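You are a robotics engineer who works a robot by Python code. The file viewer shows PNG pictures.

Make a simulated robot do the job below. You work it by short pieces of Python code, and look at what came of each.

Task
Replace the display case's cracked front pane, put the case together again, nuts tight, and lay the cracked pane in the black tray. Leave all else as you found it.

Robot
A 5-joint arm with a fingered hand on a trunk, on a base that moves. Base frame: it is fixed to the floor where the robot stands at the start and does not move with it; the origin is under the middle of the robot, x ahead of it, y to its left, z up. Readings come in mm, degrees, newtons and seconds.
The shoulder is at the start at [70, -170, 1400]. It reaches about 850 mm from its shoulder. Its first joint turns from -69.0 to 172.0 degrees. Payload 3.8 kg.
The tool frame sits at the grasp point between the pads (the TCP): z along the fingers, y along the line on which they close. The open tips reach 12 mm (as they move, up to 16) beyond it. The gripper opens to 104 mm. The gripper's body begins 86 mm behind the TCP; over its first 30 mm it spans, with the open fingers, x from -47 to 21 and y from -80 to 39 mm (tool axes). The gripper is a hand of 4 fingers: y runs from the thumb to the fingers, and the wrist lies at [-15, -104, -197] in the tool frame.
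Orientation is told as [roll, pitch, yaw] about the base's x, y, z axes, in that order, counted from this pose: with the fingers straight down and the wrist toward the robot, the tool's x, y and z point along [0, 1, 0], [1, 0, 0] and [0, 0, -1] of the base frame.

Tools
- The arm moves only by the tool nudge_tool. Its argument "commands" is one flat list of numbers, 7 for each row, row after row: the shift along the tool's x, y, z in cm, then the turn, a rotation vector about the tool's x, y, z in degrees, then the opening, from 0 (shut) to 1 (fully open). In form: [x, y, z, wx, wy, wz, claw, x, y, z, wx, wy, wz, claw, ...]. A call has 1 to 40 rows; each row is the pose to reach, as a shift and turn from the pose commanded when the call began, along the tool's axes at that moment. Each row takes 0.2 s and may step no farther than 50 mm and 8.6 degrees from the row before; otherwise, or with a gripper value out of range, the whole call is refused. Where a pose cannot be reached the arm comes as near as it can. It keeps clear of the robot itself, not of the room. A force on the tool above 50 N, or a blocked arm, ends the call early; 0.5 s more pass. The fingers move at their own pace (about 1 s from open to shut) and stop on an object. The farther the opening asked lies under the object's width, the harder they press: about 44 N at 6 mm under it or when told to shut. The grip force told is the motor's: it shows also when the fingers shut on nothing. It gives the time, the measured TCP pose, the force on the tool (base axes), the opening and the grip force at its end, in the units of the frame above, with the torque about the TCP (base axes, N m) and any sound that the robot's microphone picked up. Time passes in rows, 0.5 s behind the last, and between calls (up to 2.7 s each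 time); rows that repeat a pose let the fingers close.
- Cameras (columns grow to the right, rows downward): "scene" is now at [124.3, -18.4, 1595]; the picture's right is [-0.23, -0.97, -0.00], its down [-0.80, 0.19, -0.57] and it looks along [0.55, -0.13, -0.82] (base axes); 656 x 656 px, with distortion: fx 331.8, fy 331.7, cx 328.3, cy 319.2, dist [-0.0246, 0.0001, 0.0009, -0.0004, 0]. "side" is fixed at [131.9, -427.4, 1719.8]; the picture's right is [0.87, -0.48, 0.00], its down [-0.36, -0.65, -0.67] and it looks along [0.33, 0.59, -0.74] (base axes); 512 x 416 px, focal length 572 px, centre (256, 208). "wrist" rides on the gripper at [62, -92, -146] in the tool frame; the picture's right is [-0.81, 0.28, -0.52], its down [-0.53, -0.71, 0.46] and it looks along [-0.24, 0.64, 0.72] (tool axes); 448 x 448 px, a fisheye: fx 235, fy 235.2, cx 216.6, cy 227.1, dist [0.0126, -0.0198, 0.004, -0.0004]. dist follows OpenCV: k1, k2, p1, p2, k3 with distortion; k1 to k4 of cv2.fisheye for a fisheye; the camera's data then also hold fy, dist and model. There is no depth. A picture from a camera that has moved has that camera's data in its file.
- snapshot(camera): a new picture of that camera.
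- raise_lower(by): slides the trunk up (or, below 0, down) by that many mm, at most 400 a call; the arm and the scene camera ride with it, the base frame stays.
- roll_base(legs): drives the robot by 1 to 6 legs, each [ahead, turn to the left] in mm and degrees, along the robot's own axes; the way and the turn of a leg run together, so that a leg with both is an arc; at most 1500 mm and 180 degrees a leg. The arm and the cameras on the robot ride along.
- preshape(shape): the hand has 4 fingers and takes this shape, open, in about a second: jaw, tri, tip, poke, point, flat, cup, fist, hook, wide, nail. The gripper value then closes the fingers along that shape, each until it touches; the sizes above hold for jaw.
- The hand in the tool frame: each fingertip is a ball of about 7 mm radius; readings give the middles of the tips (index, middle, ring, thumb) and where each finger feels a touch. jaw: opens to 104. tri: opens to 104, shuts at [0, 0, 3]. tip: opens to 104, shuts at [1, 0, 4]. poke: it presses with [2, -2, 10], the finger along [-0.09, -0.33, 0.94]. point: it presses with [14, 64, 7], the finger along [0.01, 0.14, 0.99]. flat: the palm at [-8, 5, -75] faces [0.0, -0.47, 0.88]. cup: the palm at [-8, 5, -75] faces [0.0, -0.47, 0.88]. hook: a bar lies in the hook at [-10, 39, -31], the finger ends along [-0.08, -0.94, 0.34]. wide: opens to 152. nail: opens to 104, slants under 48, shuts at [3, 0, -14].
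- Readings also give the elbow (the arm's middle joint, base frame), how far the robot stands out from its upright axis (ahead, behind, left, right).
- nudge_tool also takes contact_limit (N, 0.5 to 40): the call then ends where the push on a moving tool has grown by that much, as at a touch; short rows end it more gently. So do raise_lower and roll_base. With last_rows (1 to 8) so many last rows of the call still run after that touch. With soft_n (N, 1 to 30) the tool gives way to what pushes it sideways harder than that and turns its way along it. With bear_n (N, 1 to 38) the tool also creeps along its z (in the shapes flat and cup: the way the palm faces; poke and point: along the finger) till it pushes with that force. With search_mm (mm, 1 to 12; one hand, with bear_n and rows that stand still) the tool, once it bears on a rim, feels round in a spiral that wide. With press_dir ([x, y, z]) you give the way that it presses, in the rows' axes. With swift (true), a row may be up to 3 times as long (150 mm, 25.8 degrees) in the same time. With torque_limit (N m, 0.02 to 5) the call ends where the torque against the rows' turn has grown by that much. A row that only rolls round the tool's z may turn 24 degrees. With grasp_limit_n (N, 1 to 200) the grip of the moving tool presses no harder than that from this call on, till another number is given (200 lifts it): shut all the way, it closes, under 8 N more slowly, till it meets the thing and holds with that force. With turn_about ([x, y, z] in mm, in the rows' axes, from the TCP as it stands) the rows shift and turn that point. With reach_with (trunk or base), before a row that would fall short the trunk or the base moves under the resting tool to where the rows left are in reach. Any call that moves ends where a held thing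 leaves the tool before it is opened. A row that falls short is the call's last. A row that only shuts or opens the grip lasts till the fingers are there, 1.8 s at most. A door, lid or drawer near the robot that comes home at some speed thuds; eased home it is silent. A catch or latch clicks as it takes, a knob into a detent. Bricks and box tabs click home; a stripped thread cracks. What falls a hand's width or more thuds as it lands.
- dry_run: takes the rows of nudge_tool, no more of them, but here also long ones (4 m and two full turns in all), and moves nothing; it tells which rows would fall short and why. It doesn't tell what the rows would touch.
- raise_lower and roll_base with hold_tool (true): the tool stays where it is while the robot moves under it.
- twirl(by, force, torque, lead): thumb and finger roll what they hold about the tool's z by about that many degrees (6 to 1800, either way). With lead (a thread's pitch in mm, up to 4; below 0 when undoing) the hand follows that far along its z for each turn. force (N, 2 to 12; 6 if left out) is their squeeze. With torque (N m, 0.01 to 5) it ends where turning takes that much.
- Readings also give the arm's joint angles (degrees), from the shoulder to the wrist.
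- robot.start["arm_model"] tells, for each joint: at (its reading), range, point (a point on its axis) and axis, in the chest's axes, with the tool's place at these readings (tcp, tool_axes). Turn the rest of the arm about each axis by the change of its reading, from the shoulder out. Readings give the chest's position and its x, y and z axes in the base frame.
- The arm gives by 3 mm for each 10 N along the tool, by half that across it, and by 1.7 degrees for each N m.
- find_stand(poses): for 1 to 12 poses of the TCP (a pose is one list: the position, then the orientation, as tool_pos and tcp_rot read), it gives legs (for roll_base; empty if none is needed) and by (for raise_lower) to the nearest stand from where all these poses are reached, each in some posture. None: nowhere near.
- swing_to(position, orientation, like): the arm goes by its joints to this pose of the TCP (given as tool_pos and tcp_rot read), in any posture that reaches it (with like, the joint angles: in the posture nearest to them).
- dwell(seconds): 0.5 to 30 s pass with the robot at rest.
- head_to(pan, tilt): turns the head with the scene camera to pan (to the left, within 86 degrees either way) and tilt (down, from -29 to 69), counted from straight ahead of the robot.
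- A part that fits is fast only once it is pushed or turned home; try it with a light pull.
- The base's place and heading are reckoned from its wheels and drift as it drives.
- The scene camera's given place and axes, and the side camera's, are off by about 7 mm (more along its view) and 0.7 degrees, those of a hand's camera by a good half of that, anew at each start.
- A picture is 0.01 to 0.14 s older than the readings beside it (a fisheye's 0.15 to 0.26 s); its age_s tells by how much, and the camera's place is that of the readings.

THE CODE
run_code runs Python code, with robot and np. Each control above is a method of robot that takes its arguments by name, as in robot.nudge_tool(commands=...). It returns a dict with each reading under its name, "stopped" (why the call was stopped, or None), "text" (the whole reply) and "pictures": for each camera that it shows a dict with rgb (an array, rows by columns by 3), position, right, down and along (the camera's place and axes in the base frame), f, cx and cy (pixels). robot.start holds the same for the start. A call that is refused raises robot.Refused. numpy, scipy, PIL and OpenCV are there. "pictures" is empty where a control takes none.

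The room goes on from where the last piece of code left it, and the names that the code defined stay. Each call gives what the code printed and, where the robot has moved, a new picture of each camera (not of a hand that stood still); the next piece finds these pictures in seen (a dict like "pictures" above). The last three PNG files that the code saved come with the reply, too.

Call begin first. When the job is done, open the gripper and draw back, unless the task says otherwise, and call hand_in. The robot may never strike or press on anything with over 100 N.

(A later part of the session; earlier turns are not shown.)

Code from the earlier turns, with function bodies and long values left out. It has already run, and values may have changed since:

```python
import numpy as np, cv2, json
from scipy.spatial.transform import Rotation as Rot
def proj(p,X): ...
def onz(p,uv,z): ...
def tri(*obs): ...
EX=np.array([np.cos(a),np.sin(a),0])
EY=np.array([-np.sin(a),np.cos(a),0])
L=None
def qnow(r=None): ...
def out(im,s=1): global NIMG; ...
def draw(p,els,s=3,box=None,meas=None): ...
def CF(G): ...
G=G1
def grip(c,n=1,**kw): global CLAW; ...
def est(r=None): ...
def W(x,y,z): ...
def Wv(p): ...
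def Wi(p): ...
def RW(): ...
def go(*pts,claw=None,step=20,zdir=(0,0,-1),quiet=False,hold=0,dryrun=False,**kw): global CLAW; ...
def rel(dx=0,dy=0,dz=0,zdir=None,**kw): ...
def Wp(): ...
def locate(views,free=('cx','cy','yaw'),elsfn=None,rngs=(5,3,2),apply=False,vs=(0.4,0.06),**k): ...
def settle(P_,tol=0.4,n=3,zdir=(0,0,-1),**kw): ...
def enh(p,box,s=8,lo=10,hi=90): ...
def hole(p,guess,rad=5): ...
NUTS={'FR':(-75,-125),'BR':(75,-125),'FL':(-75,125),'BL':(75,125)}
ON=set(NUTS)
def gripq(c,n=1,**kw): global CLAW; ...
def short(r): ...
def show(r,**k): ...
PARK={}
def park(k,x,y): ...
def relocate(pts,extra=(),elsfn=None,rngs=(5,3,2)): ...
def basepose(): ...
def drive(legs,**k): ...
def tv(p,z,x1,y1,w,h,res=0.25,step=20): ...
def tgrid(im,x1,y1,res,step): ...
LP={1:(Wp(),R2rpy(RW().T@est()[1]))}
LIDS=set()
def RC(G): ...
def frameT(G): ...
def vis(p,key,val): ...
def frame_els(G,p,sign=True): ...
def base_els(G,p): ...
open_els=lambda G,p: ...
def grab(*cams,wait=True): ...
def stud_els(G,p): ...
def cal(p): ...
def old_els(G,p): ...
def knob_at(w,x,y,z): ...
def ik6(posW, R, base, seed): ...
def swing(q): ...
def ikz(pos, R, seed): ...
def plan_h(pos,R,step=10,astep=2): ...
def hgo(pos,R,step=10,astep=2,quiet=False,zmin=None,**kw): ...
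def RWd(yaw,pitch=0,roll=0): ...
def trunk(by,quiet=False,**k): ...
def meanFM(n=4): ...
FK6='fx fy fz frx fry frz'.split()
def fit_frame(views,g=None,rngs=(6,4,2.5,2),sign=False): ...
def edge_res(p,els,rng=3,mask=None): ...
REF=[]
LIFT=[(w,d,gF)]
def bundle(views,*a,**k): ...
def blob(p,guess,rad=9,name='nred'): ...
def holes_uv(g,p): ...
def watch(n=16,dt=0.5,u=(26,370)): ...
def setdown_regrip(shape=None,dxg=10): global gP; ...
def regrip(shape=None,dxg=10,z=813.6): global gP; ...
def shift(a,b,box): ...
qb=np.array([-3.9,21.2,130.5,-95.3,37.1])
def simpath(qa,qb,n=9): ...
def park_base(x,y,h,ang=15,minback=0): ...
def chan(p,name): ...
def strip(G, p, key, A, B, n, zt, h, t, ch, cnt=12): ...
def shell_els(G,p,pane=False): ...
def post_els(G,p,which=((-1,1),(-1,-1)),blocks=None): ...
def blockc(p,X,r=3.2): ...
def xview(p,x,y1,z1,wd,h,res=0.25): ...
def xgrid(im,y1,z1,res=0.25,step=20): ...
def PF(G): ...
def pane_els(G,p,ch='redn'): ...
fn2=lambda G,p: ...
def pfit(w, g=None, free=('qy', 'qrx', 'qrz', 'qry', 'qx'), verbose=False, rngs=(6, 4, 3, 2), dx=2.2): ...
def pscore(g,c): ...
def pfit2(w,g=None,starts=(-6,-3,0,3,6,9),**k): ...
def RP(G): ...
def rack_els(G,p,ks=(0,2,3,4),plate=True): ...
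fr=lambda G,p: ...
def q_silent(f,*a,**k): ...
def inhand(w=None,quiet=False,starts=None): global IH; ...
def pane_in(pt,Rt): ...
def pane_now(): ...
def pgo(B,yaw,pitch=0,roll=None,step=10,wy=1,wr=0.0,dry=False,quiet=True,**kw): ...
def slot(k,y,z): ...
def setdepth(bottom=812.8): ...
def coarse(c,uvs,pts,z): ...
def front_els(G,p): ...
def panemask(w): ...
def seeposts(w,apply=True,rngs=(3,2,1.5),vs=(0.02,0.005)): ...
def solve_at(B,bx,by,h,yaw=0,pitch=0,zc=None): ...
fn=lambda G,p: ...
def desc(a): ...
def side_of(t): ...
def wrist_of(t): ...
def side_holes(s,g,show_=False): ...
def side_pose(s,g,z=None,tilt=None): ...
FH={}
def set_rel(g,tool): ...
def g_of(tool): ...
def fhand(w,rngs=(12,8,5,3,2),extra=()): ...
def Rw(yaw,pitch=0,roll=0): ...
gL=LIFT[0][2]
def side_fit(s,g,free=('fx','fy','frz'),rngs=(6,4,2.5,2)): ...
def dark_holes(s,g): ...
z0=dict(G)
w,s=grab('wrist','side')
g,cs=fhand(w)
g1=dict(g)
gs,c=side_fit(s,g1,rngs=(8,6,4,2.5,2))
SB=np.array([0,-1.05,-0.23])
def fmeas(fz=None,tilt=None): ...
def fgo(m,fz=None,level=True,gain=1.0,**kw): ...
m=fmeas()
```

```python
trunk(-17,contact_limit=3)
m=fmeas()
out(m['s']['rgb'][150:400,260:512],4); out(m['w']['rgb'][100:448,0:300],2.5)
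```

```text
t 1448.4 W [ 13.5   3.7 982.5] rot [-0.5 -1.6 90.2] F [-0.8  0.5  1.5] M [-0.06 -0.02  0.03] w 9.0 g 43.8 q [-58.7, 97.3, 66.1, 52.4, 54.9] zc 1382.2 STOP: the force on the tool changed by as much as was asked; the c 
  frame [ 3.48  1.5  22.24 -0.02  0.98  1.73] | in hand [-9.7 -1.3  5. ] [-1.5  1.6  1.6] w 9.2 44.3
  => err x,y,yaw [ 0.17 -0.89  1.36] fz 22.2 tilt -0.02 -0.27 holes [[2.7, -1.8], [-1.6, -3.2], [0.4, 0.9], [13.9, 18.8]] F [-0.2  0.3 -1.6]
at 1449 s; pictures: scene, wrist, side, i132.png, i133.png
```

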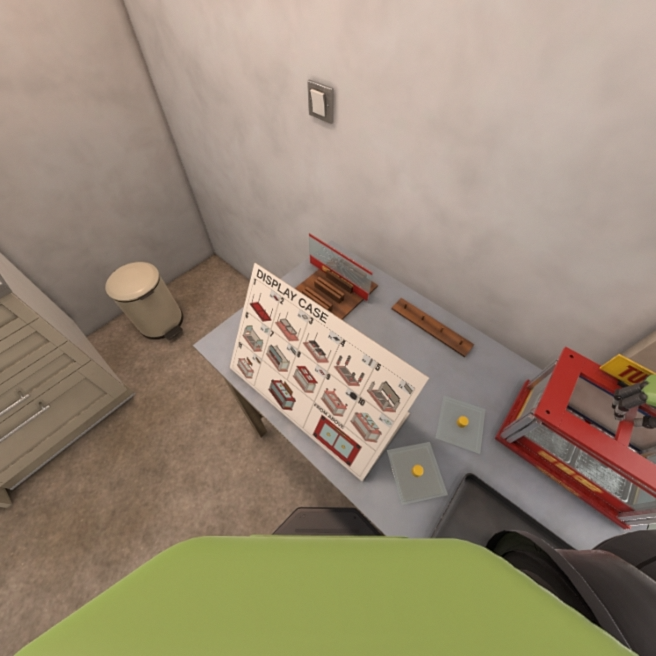

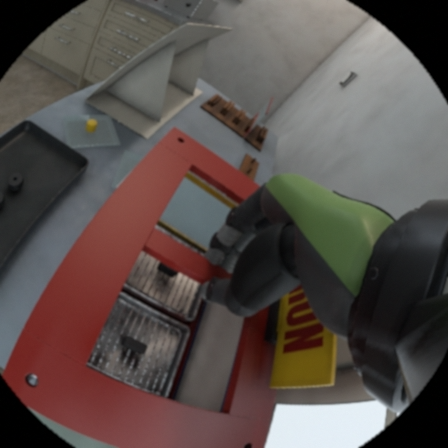

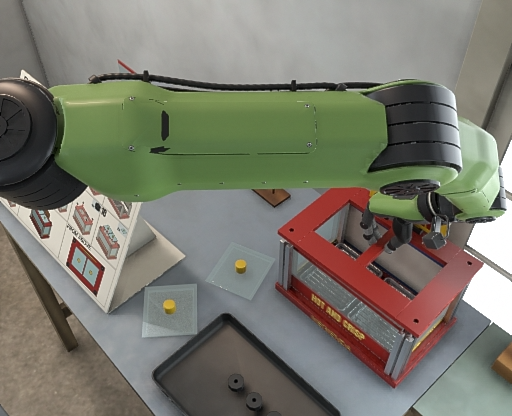

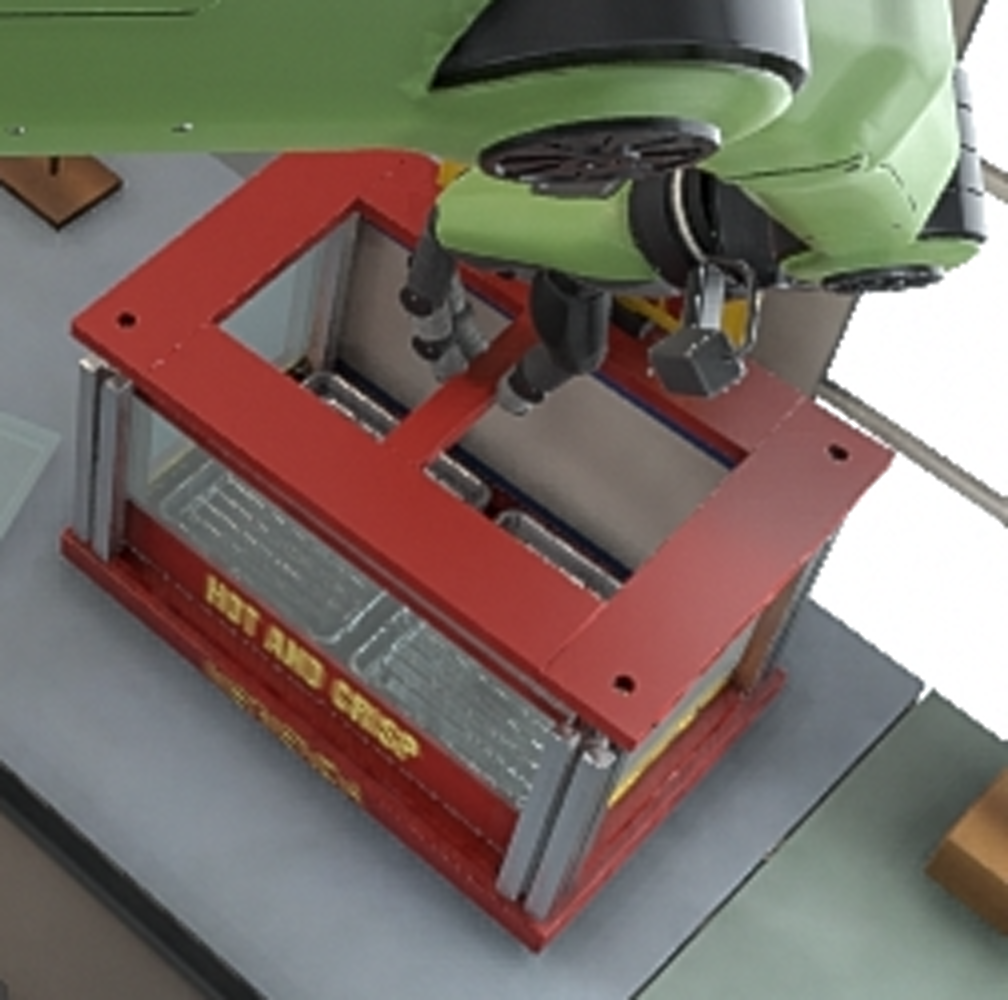

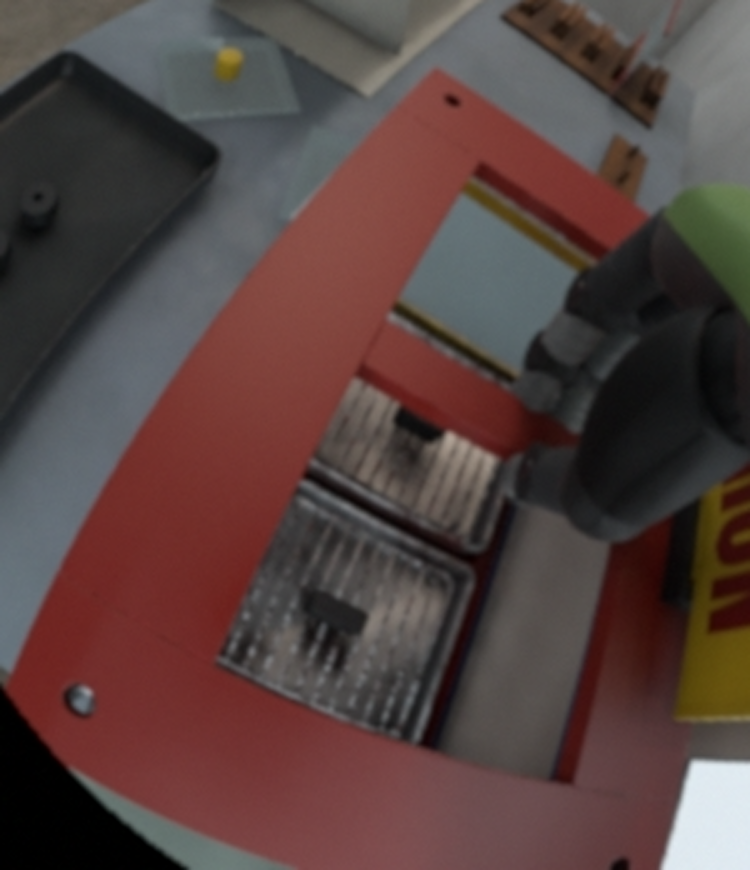

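```python
for it in range(4):
    fgo(m,fz=25); m=fmeas()
    if np.abs(m['e'][:2]).max()+2.2*abs(m['e'][2])>1.6: continue
    trunk(-12,contact_limit=3); m=fmeas()
    if m['g']['fz']<18: break
out(m['s']['rgb'][150:400,260:512],4); out(m['w']['rgb'][100:448,0:300],2.5)
```

```text
frame [ 3.22  2.23 24.61  1.01  1.34 -0.09] | in hand [-9.7 -1.4  4.7] [-0.7  1.7  1.2] w 9.2 44.0
  => err x,y,yaw [-0.17 -0.07 -0.6 ] fz 24.6 tilt 1.01 0.09 holes [[-1.4, 1.0], [1.8, 0.2], [-3.3, -0.8], [25.9, 15.7]] F [ 0.2  0.2 -2.5]
t 1451.9 W [ 13.2   3.5 972.9] rot [-0.5 -1.6 88.7] F [ 0.3  0.2 -1.8] M [0.01 0.02 0.03] w 9.2 g 43.9 q [-58.4, 96.7, 66.6, 51.2, 55.7] zc 1375.7   
  frame [ 3.28  1.68 12.89  0.54  1.15  0.59] | in hand [-9.7 -1.4  4.6] [-1.   1.7  1.9] w 9.2 44.3
  => err x,y,yaw [-0.04 -0.05  0.16] fz 12.9 tilt 0.54 -0.10 holes [[0.1, 0.1], [-0.2, -1.1], [-1.3, 0.7], [15.3, 11.6]] F [ 0.   0.7 -2.6]
at 1452 s; pictures: scene, wrist, side, i134.png, i135.png
```

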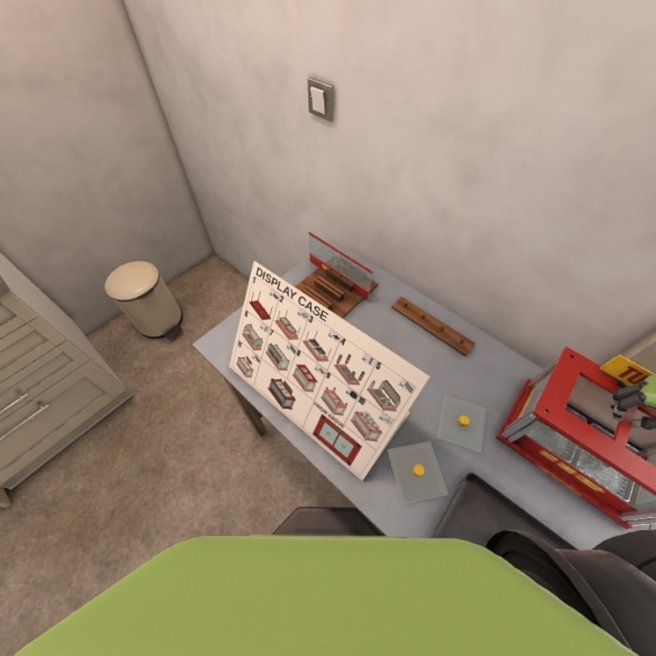

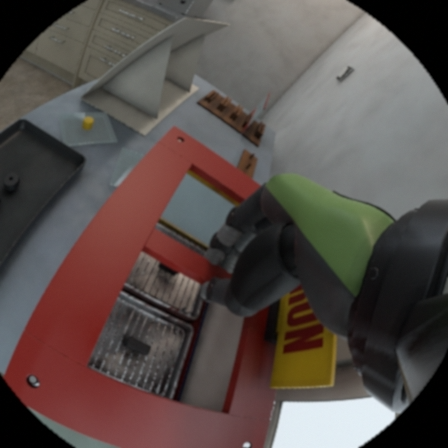

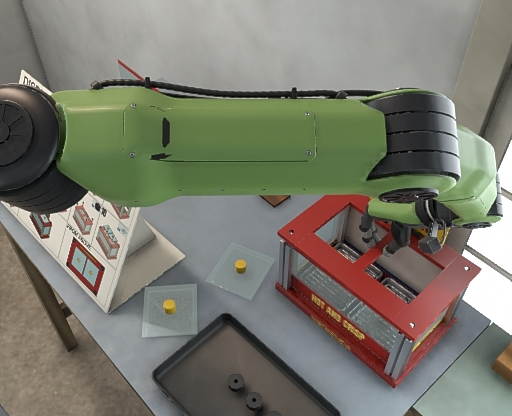

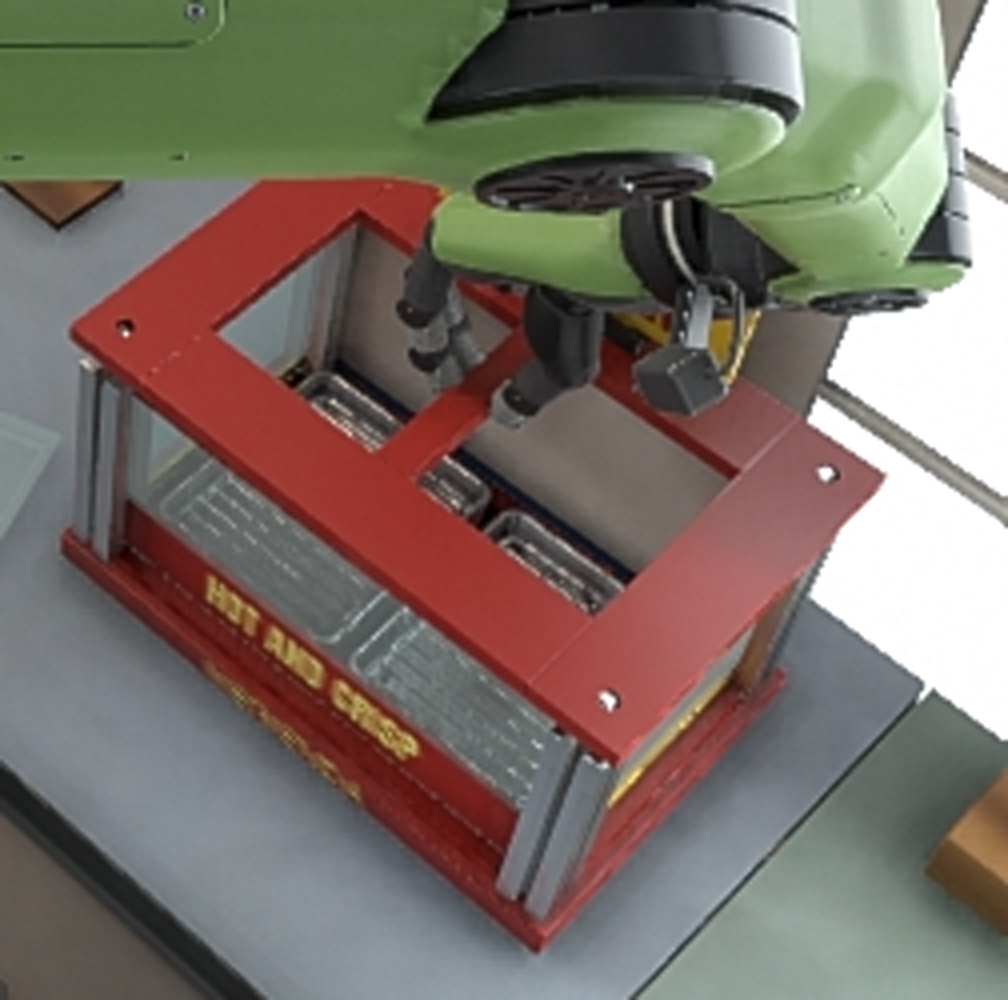

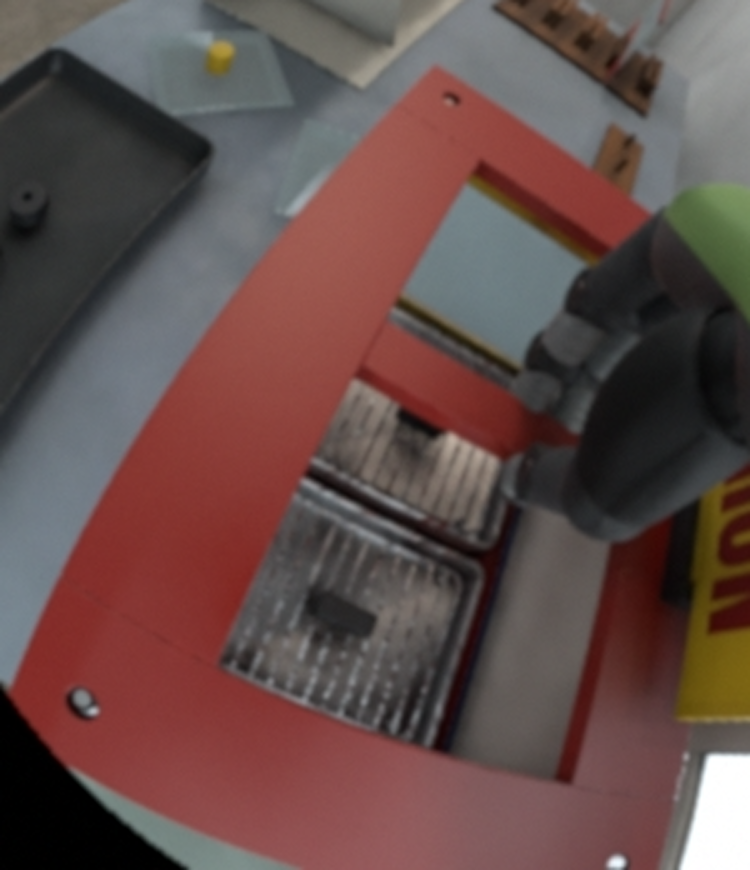

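```python
trunk(-17,contact_limit=6)
m=fmeas(); print(meanFM(2))
out(np.hstack([m['s']['rgb'][150:400,260:512],REF[4][1]['rgb'][150:400,260:512]]),3); out(m['w']['rgb'][100:448,0:300],2.5)
```

```text
t 1454.2 W [ 13.6   4.4 960.2] rot [-0.4 -1.6 88.8] F [ 0.3  0.7 -2.5] M [-0.06  0.02  0.07] w 8.9 g 44.0 q [-58.4, 96.9, 66.5, 51.4, 55.9] zc 1361.3 STOP: the force on the tool changed by as much as was asked; the c 
  frame [ 2.95  2.37 -0.33  0.03  1.07  0.08] | in hand [-10.1  -1.3   4.5] [-1.5  1.5  1.3] w 8.9 44.4
  => err x,y,yaw [ 0.15  0.42 -0.28] fz -0.3 tilt 0.03 -0.18 holes [[3.1, 2.1], [3.3, 2.8], [5.7, 2.6], [5.7, 13.8]] F [-0.2  0.5 -1.3]
(array([ 0.04,  0.53, -1.23]), array([-0.07, -0.03,  0.06]))
at 1456 s; pictures: scene, wrist, side, i136.png, i137.png
```

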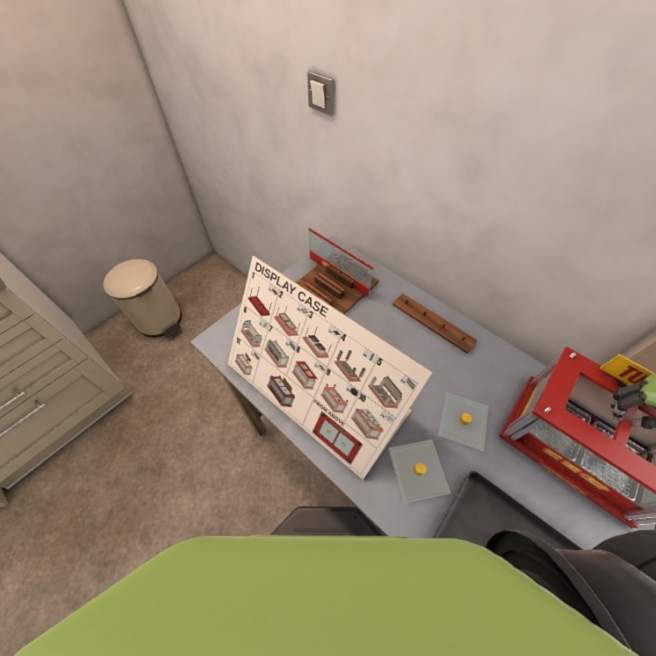

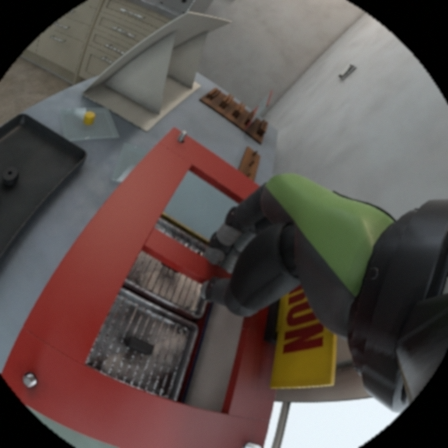

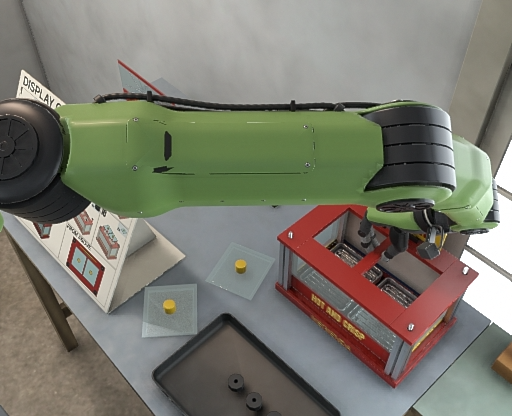

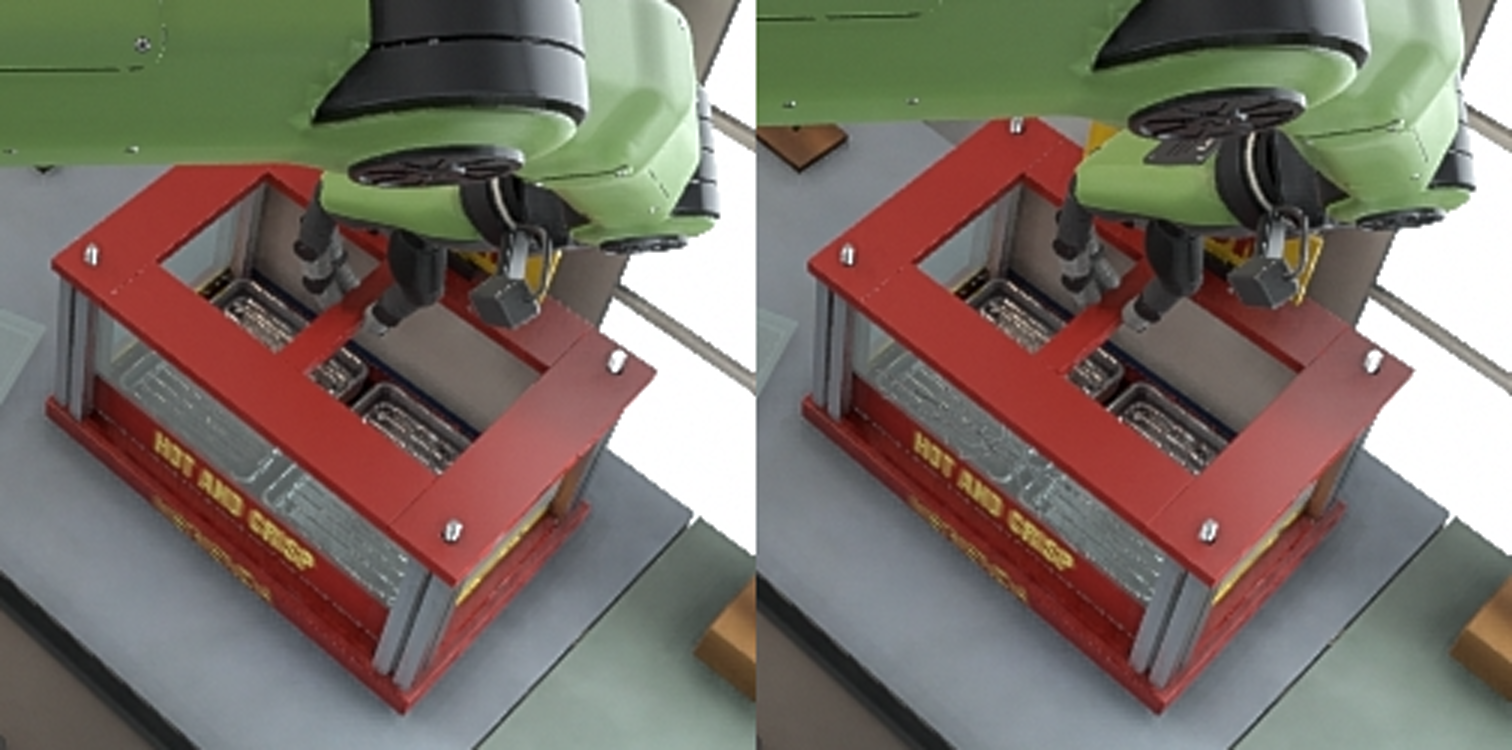

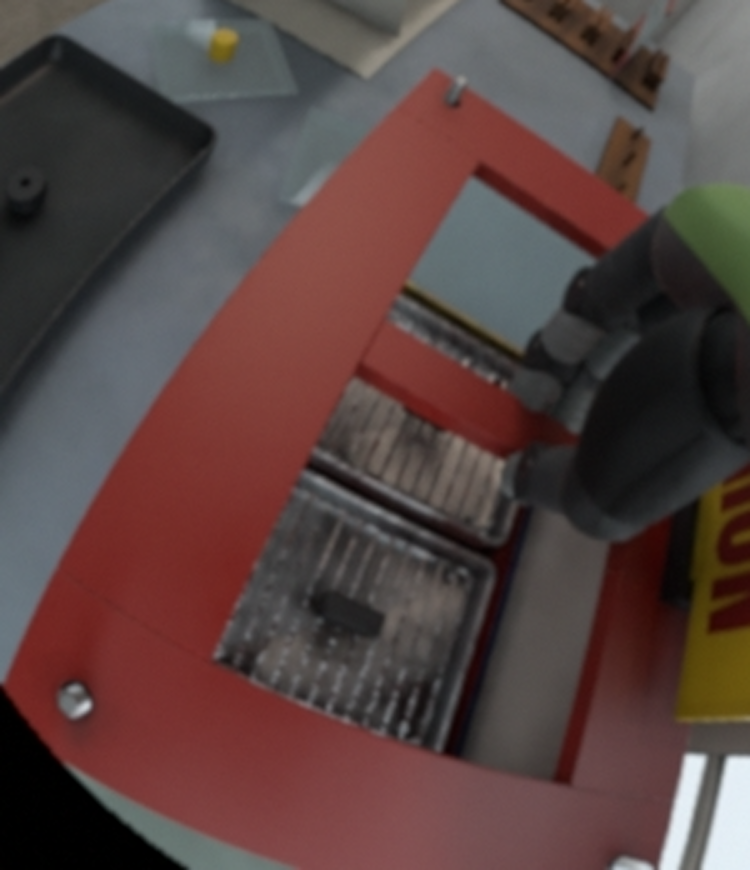

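```python
grip(0.42)
w=grab('wrist'); 
trunk(1483-basepose()[2])
w,s=grab('wrist','side')
z0=dict(G); z0.update(fx=0,fy=0,fz=0,frx=0,fry=0,frz=0)
G_,cs=locate([w],elsfn=open_els,rngs=(7,5,3,2),apply=True)
gs,c=side_fit(s,z0,free=('fx','fy','fz','frz')); print([round(gs[k],2) for k in ('fx','fy','fz','frz')])
out(s['rgb'][150:400,260:512],4)
drive([[0,0-basepose()[1]]]); simpath(qnow(),qb)
```

```text
t 1457.1 W [ 12.7   4.1 959.4] rot [-0.4 -1.6 88.6] F [-0.5  0.7  0.3] M [-0.    0.02  0.  ] w 44.6 g 0.0 q [-58.4, 96.7, 66.6, 51.3, 55.9] zc 1361.3   {'mean force': [-0.07, 0.16, 0.05]}
t 1459.6 W [  13.3    3.8 1081.3] rot [-0.3 -1.7 88.7] F [-0.6 -0.7  0.4] M [-0.01 -0.02  0.02] w 44.9 g 0.1 q [-58.4, 96.8, 66.4, 51.6, 55.9] zc 1482.3   
{'cx': '575.95±0.53', 'cy': '-16.63±0.54', 'yaw': '14.63±0.13'}
n,med [(121, 0.33)]
shift in case frame [3.12 2.76] dyaw -0.1
[np.float64(0.98), np.float64(-0.08), np.float64(-1.8), np.float64(-0.46)]
t 1462.5 W [-271.4 -339.9 1081.7] rot [-0.3 -1.7 48.6] F [-0.7 -0.6  0. ] M [-0.02  0.01  0.02] w 44.9 g 0.1 q [-58.3, 96.9, 66.4, 51.6, 56.0] zc 1482.3   
   base (array([-596.7,  215.1]), np.float64(-0.16), np.float64(1482.6))
[-271. -340. 1083.] [-478. -292. 1479.] [-334. -432. 1277.] [-382. -370. 1226.]
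[-255. -339. 1052.] [-522. -294. 1450.] [-361. -399. 1240.] [-388. -334. 1179.]
[-236. -328. 1029.] [-557. -286. 1412.] [-370. -352. 1207.] [-376. -287. 1140.]
[-216. -305. 1016.] [-581. -270. 1366.] [-363. -296. 1184.] [-352. -233. 1117.]
[-198. -272. 1013.] [-593. -245. 1318.] [-346. -235. 1176.] [-319. -175. 1110.]
[-182. -229. 1020.] [-592. -213. 1270.] [-322. -174. 1185.] [-285. -116. 1122.]
[-172. -178. 1038.] [-578. -173. 1226.] [-299. -116. 1211.] [-254.  -59. 1151.]
[-169. -120. 1066.] [-553. -127. 1190.] [-282.  -63. 1251.] [-233.   -6. 1195.]
[-177.  -58. 1102.] [-520.  -77. 1165.] [-275.  -19. 1299.] [-226.   41. 1248.]
at 1463 s; pictures: scene, wrist, side, i138.png
```

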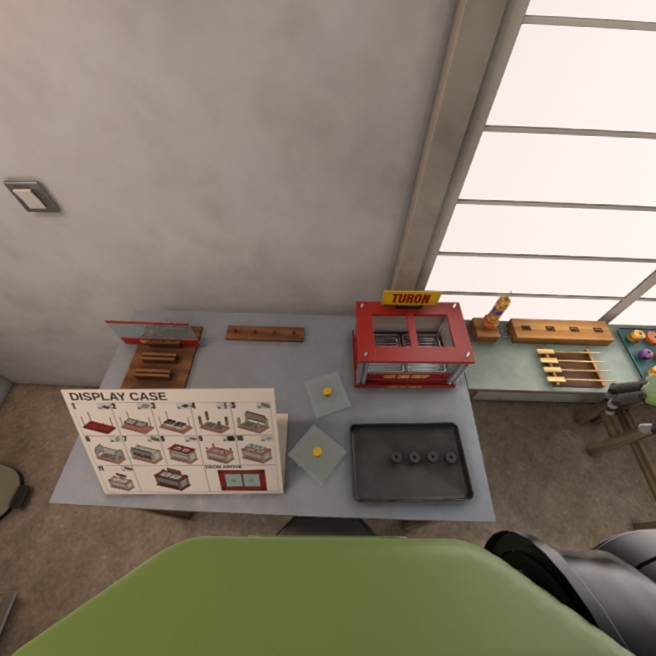

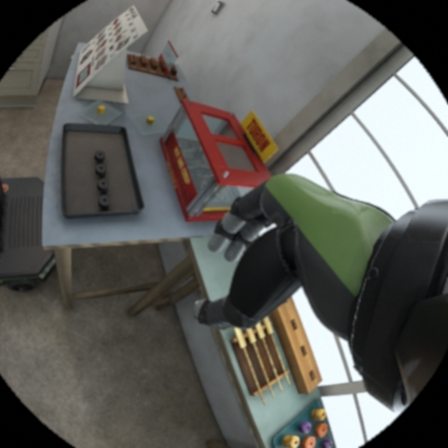

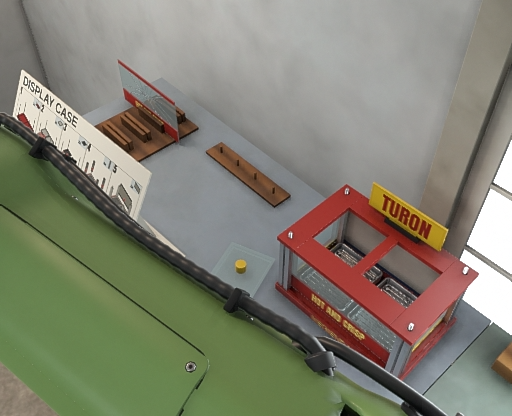

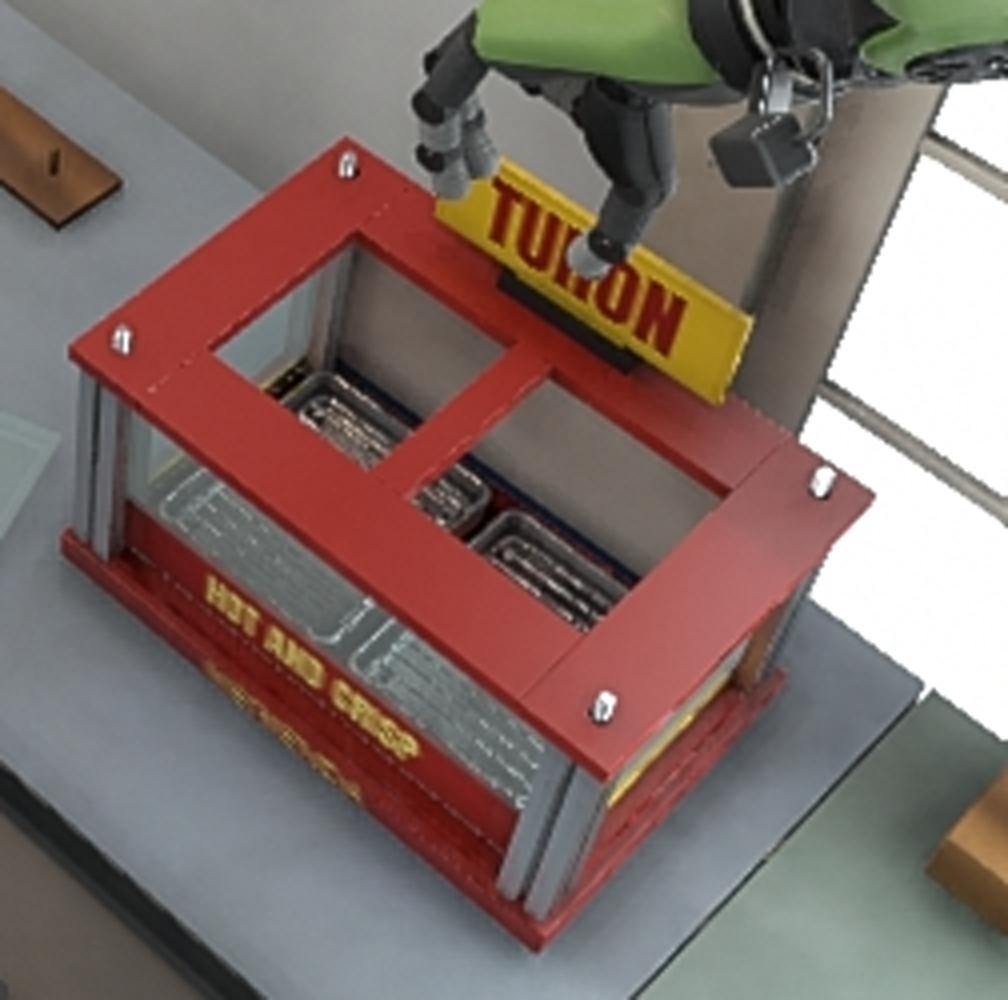

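```python
swing(qb)
go(W(-170,0,1104),W(-170,55,1080),step=20)
print(NUTS,PARK,ON,LIDS,LP)
```

```text
t 1466.7 W [-176.2  -57.9 1102.3] rot [  0.1  -0.1 -29.6] F [ 0.  -0.3  0. ] M [-0.02  0.01  0.03] w 44.9 g 0.0 q [-3.8, 21.2, 130.7, -95.5, 36.9] zc 1482.3   
t 1468.5 W [-169.6   55.3 1080.8] rot [-0.2  0.  -0.9] F [-0.3  0.5  0.4] M [-0.01 -0.02  0.05] w 44.9 g 0.1 q [-4.5, 0.8, 129.1, -87.7, 1.1] zc 1482.8   
{'FR': (-75, -125), 'BR': (75, -125), 'FL': (-75, 125), 'BL': (75, 125)} {'FR': (array([-280.31,  -85.73,  818.83]),), 'BR': (array([-278.7 ,  -42.24,  819.01]),), 'FL': (array([-280.68,   50.59,  819.01]),), 'BL': (array([-279.86,    3.56,  820.17]),)} set() set() {1: (array([ -0.19,  54.28, 978.71]), array([ 0.19, -0.05, -1.13]), array([-108.4 ,  217.88,  823.16]), array([ 0.09,  0.1 , 19.09])), -1: (array([ -0.84, -54.68, 977.52]), array([ -0.41,   0.3 , -18.21]), array([-264.24,  242.27,  822.09]), array([-0.  , -0.  , 33.13]))}
at 1469 s; pictures: scene, wrist, side
```

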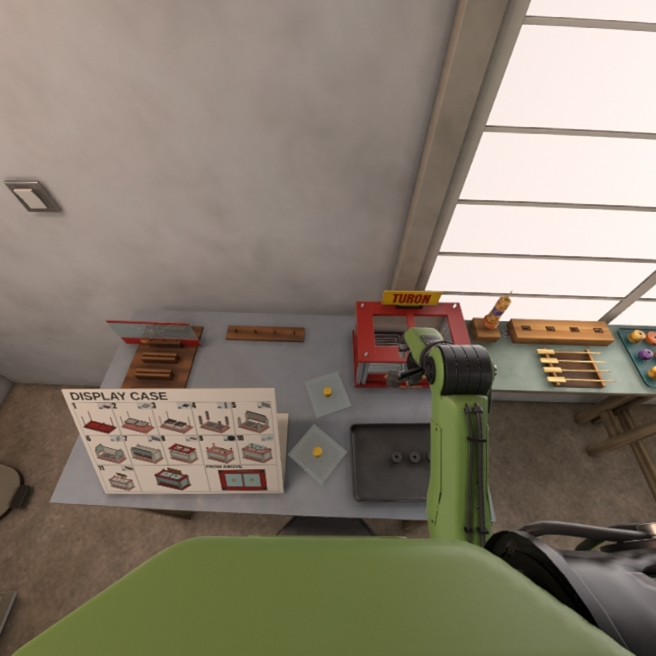

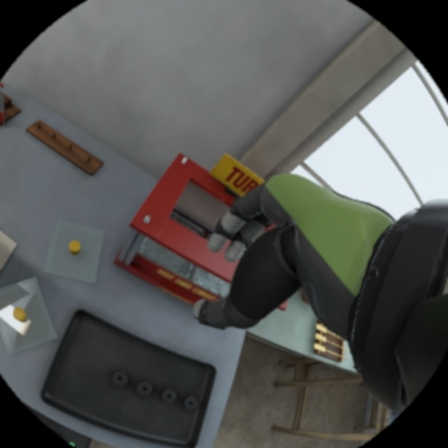

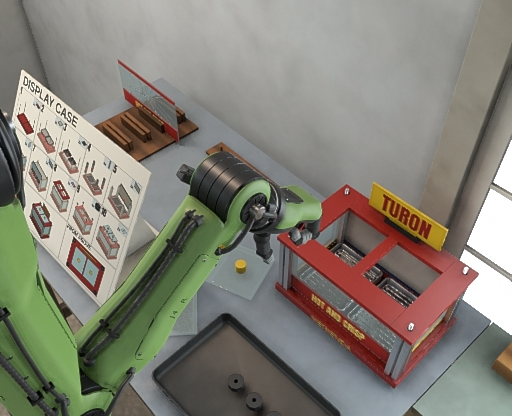

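```python
drive([[0,6.5-basepose()[1]]])
show(robot.preshape(shape='tip')); gripq(0.40)
def case3(G,p):
    E=frame_els(G,p,False)+base_els(G,p)
    for k in NUTS:
        if k in ON: E.append(('cyl',CF(G)(*NUTS[k],G['zt']),G['rn'],G['hn'],'dark'))
    return E
vs=[]
for P_ in [(-75,100,1060),(-20,60,1040),(-75,125,1010)]:
    go(W(*P_),quiet=True); vs.append(grab('wrist'))
G_,cs=locate(vs,elsfn=case3,rngs=(7,5,3,2),apply=True); print(basepose())
out(draw(cs[-1],case3(G,cs[-1])+stud_els(G,cs[-1]),3,(0,100,330,448)))
go(W(-200,80,1010),W(-280,51,960),W(-280,51,860),step=20)
w=grab('wrist'); c=cal(w)
out(draw(c,[('pt',[W(*PARK[k][0][:2],821.5) for k in PARK])],3,(60,130,360,430)))
```

```text
t 1469.6 W [-154.2  105.4 1080.7] rot [ 0.  -0.   5.7] F [-0.1 -0.7  0.2] M [ 0.03 -0.02 -0.01] w 44.9 g 0.1 q [-4.4, 0.8, 129.1, -87.7, 1.2] zc 1481.4   
   base (array([-598. ,  213.9]), np.float64(6.56), np.float64(1482.4))
t 1470.5 W [-154.   106.5 1080.2] rot [0.1 0.1 5.6] F [ 0.2  0.8 -1. ] M [-0.02  0.01 -0.03] w 96.5 g 0.1 q [-4.5, 0.7, 129.1, -87.7, 1.2] zc 1481.6   
{'cx': '573.65±0.32', 'cy': '-18.22±0.32', 'yaw': '14.54±0.08'}
n,med [(84, 0.22), (76, 0.23), (79, 0.28)]
shift in case frame [-2.64 -0.96] dyaw -0.09
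(array([-594.9,  214.9]), np.float64(6.6), np.float64(1481.6))
t 1481.9 W [-279.5   51.8  859. ] rot [0.2 0.1 1.9] F [-0.9 -0.1  0. ] M [ 0.02 -0.01  0.03] w 42.4 g 0.1 q [-29.6, 6.6, 101.3, -35.0, 10.0] zc 1481.6
at 1482 s; pictures: scene, wrist, side, i139.png, i140.png
```

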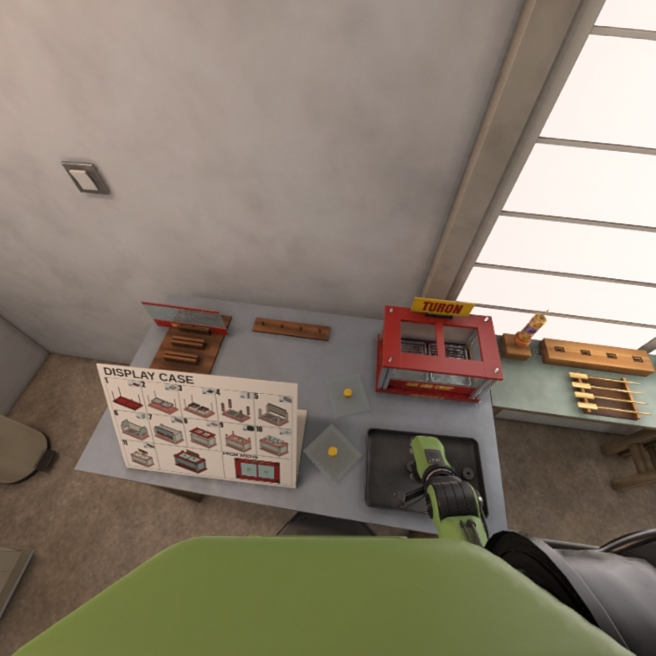

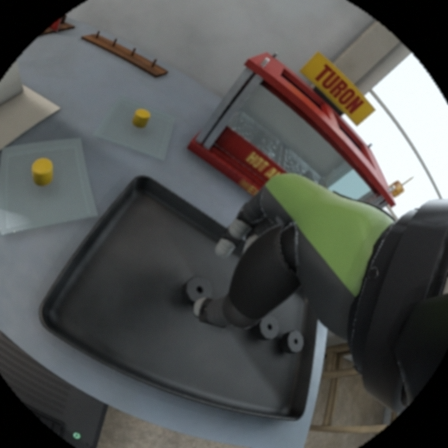

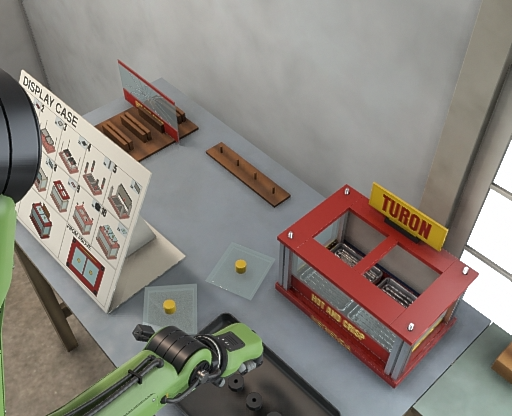

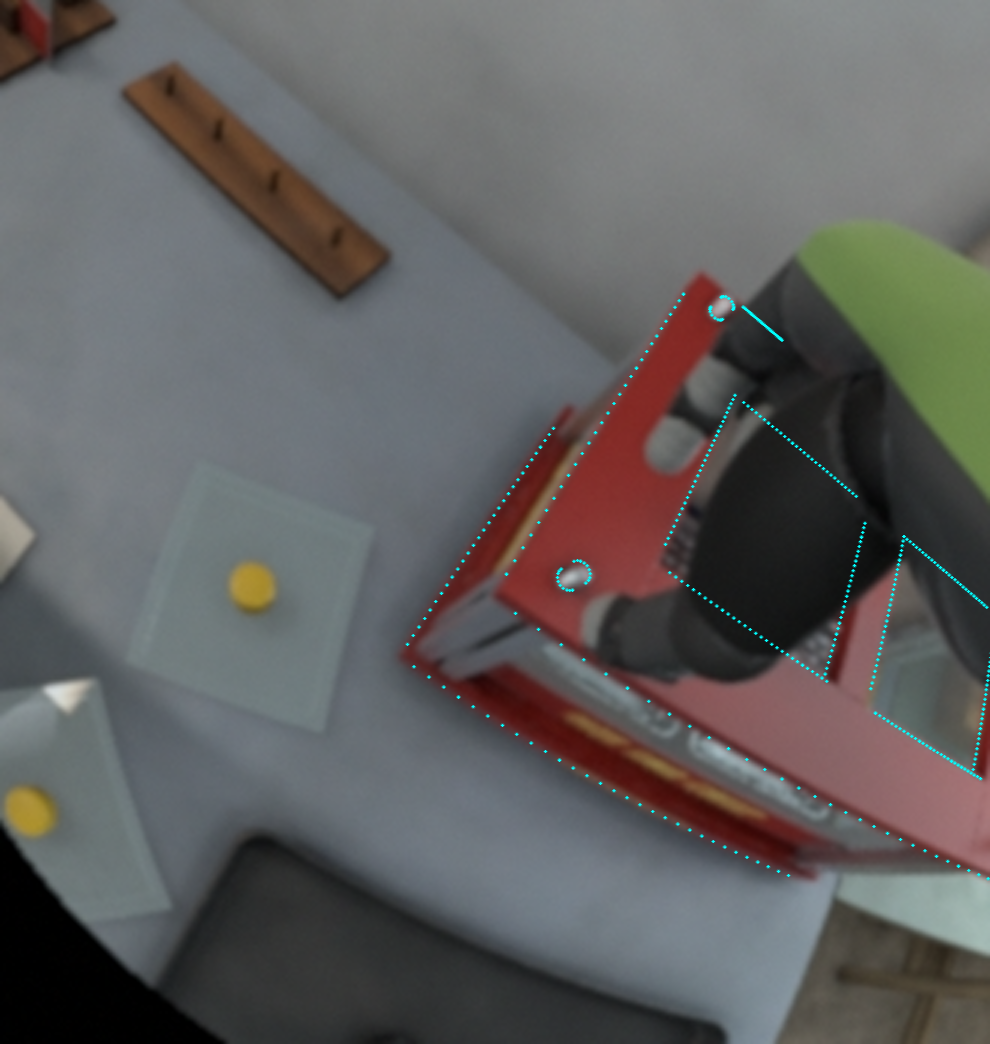

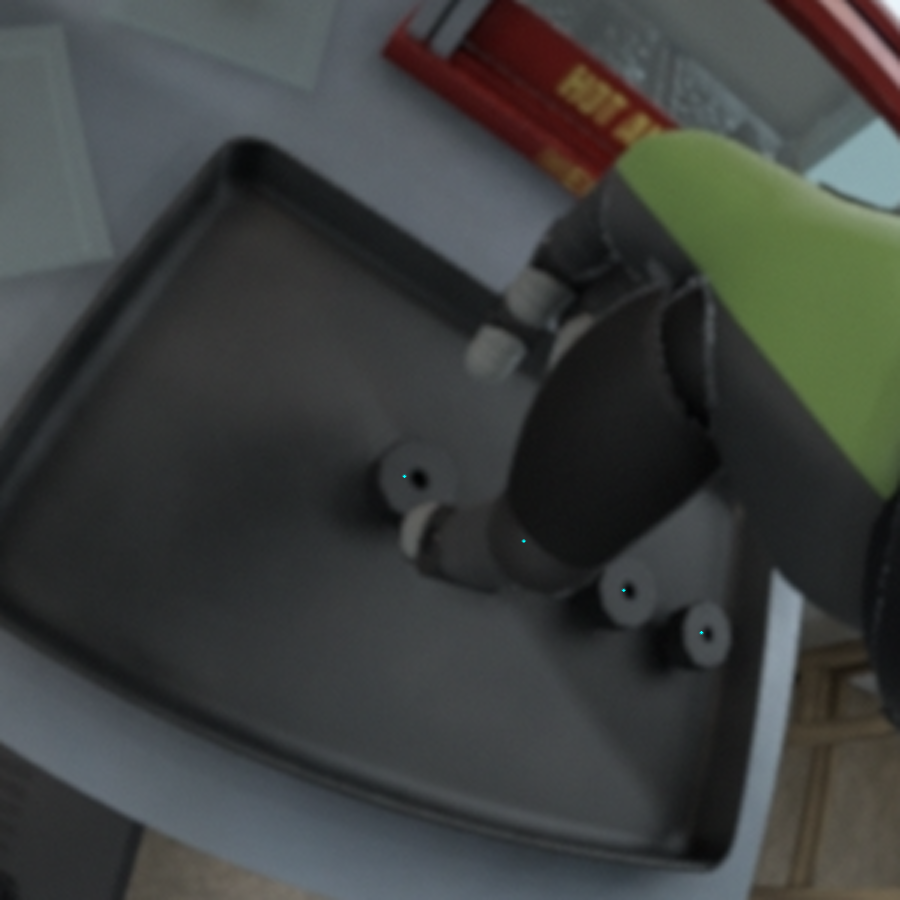

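```python
NT=821.3
def nut_xy(w,guess,z=NT):
    c=cal(w); uv=hole(c,proj(c,W(guess[0],guess[1],z)),7); uv=hole(c,uv,5); return Wi(onz(c,uv,z))[:2],c,uv
n1,c1,u1=nut_xy(w,PARK['FL'][0]+[1,-3,0])
go(W(n1[0],n1[1],838),step=10,quiet=True,contact_limit=3)
w=grab('wrist'); n2,c2,u2=nut_xy(w,n1); X,res=tri((c1,u1),(c2,u2)); print(n1,n2,Wi(X),res)
go(W(n2[0],n2[1],819.2),step=4,contact_limit=3); settle(W(n2[0],n2[1],819.2),tol=0.5,n=2,contact_limit=3)
w=grab('wrist'); n3,c3,u3=nut_xy(w,n2); print(n3,u3)
gripq(0.31); grip(0.0,n=2,grasp_limit_n=8); print(L['fingertips'],L.get('touch'))
rel(dz=30,step=8,contact_limit=4)
w2=grab('wrist'); print(L['fingertips'],L.get('touch'),hole(cal(w2),u3,5))
out(np.hstack([enh(p,(170,220,270,320),6,10,120) for p in (w,w2)]))
```

```text
[-278.93   45.71] [-278.48   45.59] [-282.53   48.08  828.37] [[0.0, 0.0], [-0.0, -0.0]]
t 1485.6 W [-278.4   45.6  818.8] rot [-0.   0.1  1.7] F [ 0.4 -1.2 -0.5] M [0.02 0.01 0.02] w 42.4 g 0.1 q [-26.3, 6.5, 90.5, -27.5, 9.7] zc 1481.6   
at [-278.4   45.6  818.8] [-0.   0.1  1.7]
[-278.85   45.65] [215.48 273.83]
t 1488.5 W [-278.7   45.6  819. ] rot [-0.   0.1  1.7] F [ 0.5  0.5 -0.2] M [0.01 0.02 0.02] w 21.2 g 4.1 q [-26.4, 6.5, 90.6, -27.5, 9.7] zc 1481.6   {'mean force': [-0.09, -0.11, 0.22]}
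[[0.6, 18.2, 4.0], [-9.0, -2.7, -53.4], [-25.1, -6.8, -61.1], [-0.2, -18.8, 2.9]] [[2.2, 13.9, 3.8], None, None, [0.1, -14.3, 3.0]]
t 1490.1 W [-278.6   45.   849.4] rot [-0.1  0.1  1.7] F [-0.8 -0.1 -0.4] M [-0.01 -0.03 -0.01] w 21.2 g 4.9 q [-28.9, 7.4, 98.7, -33.1, 10.6] zc 1481.6   
[[0.3, 19.1, 4.1], [-7.8, -2.7, -56.3], [-24.8, -5.2, -63.6], [-0.2, -18.8, 2.9]] [[1.0, 14.2, 4.2], None, None, [0.5, -13.3, 2.6]] [214.53 272.96]
at 1491 s; pictures: scene, wrist, side, i141.png
```

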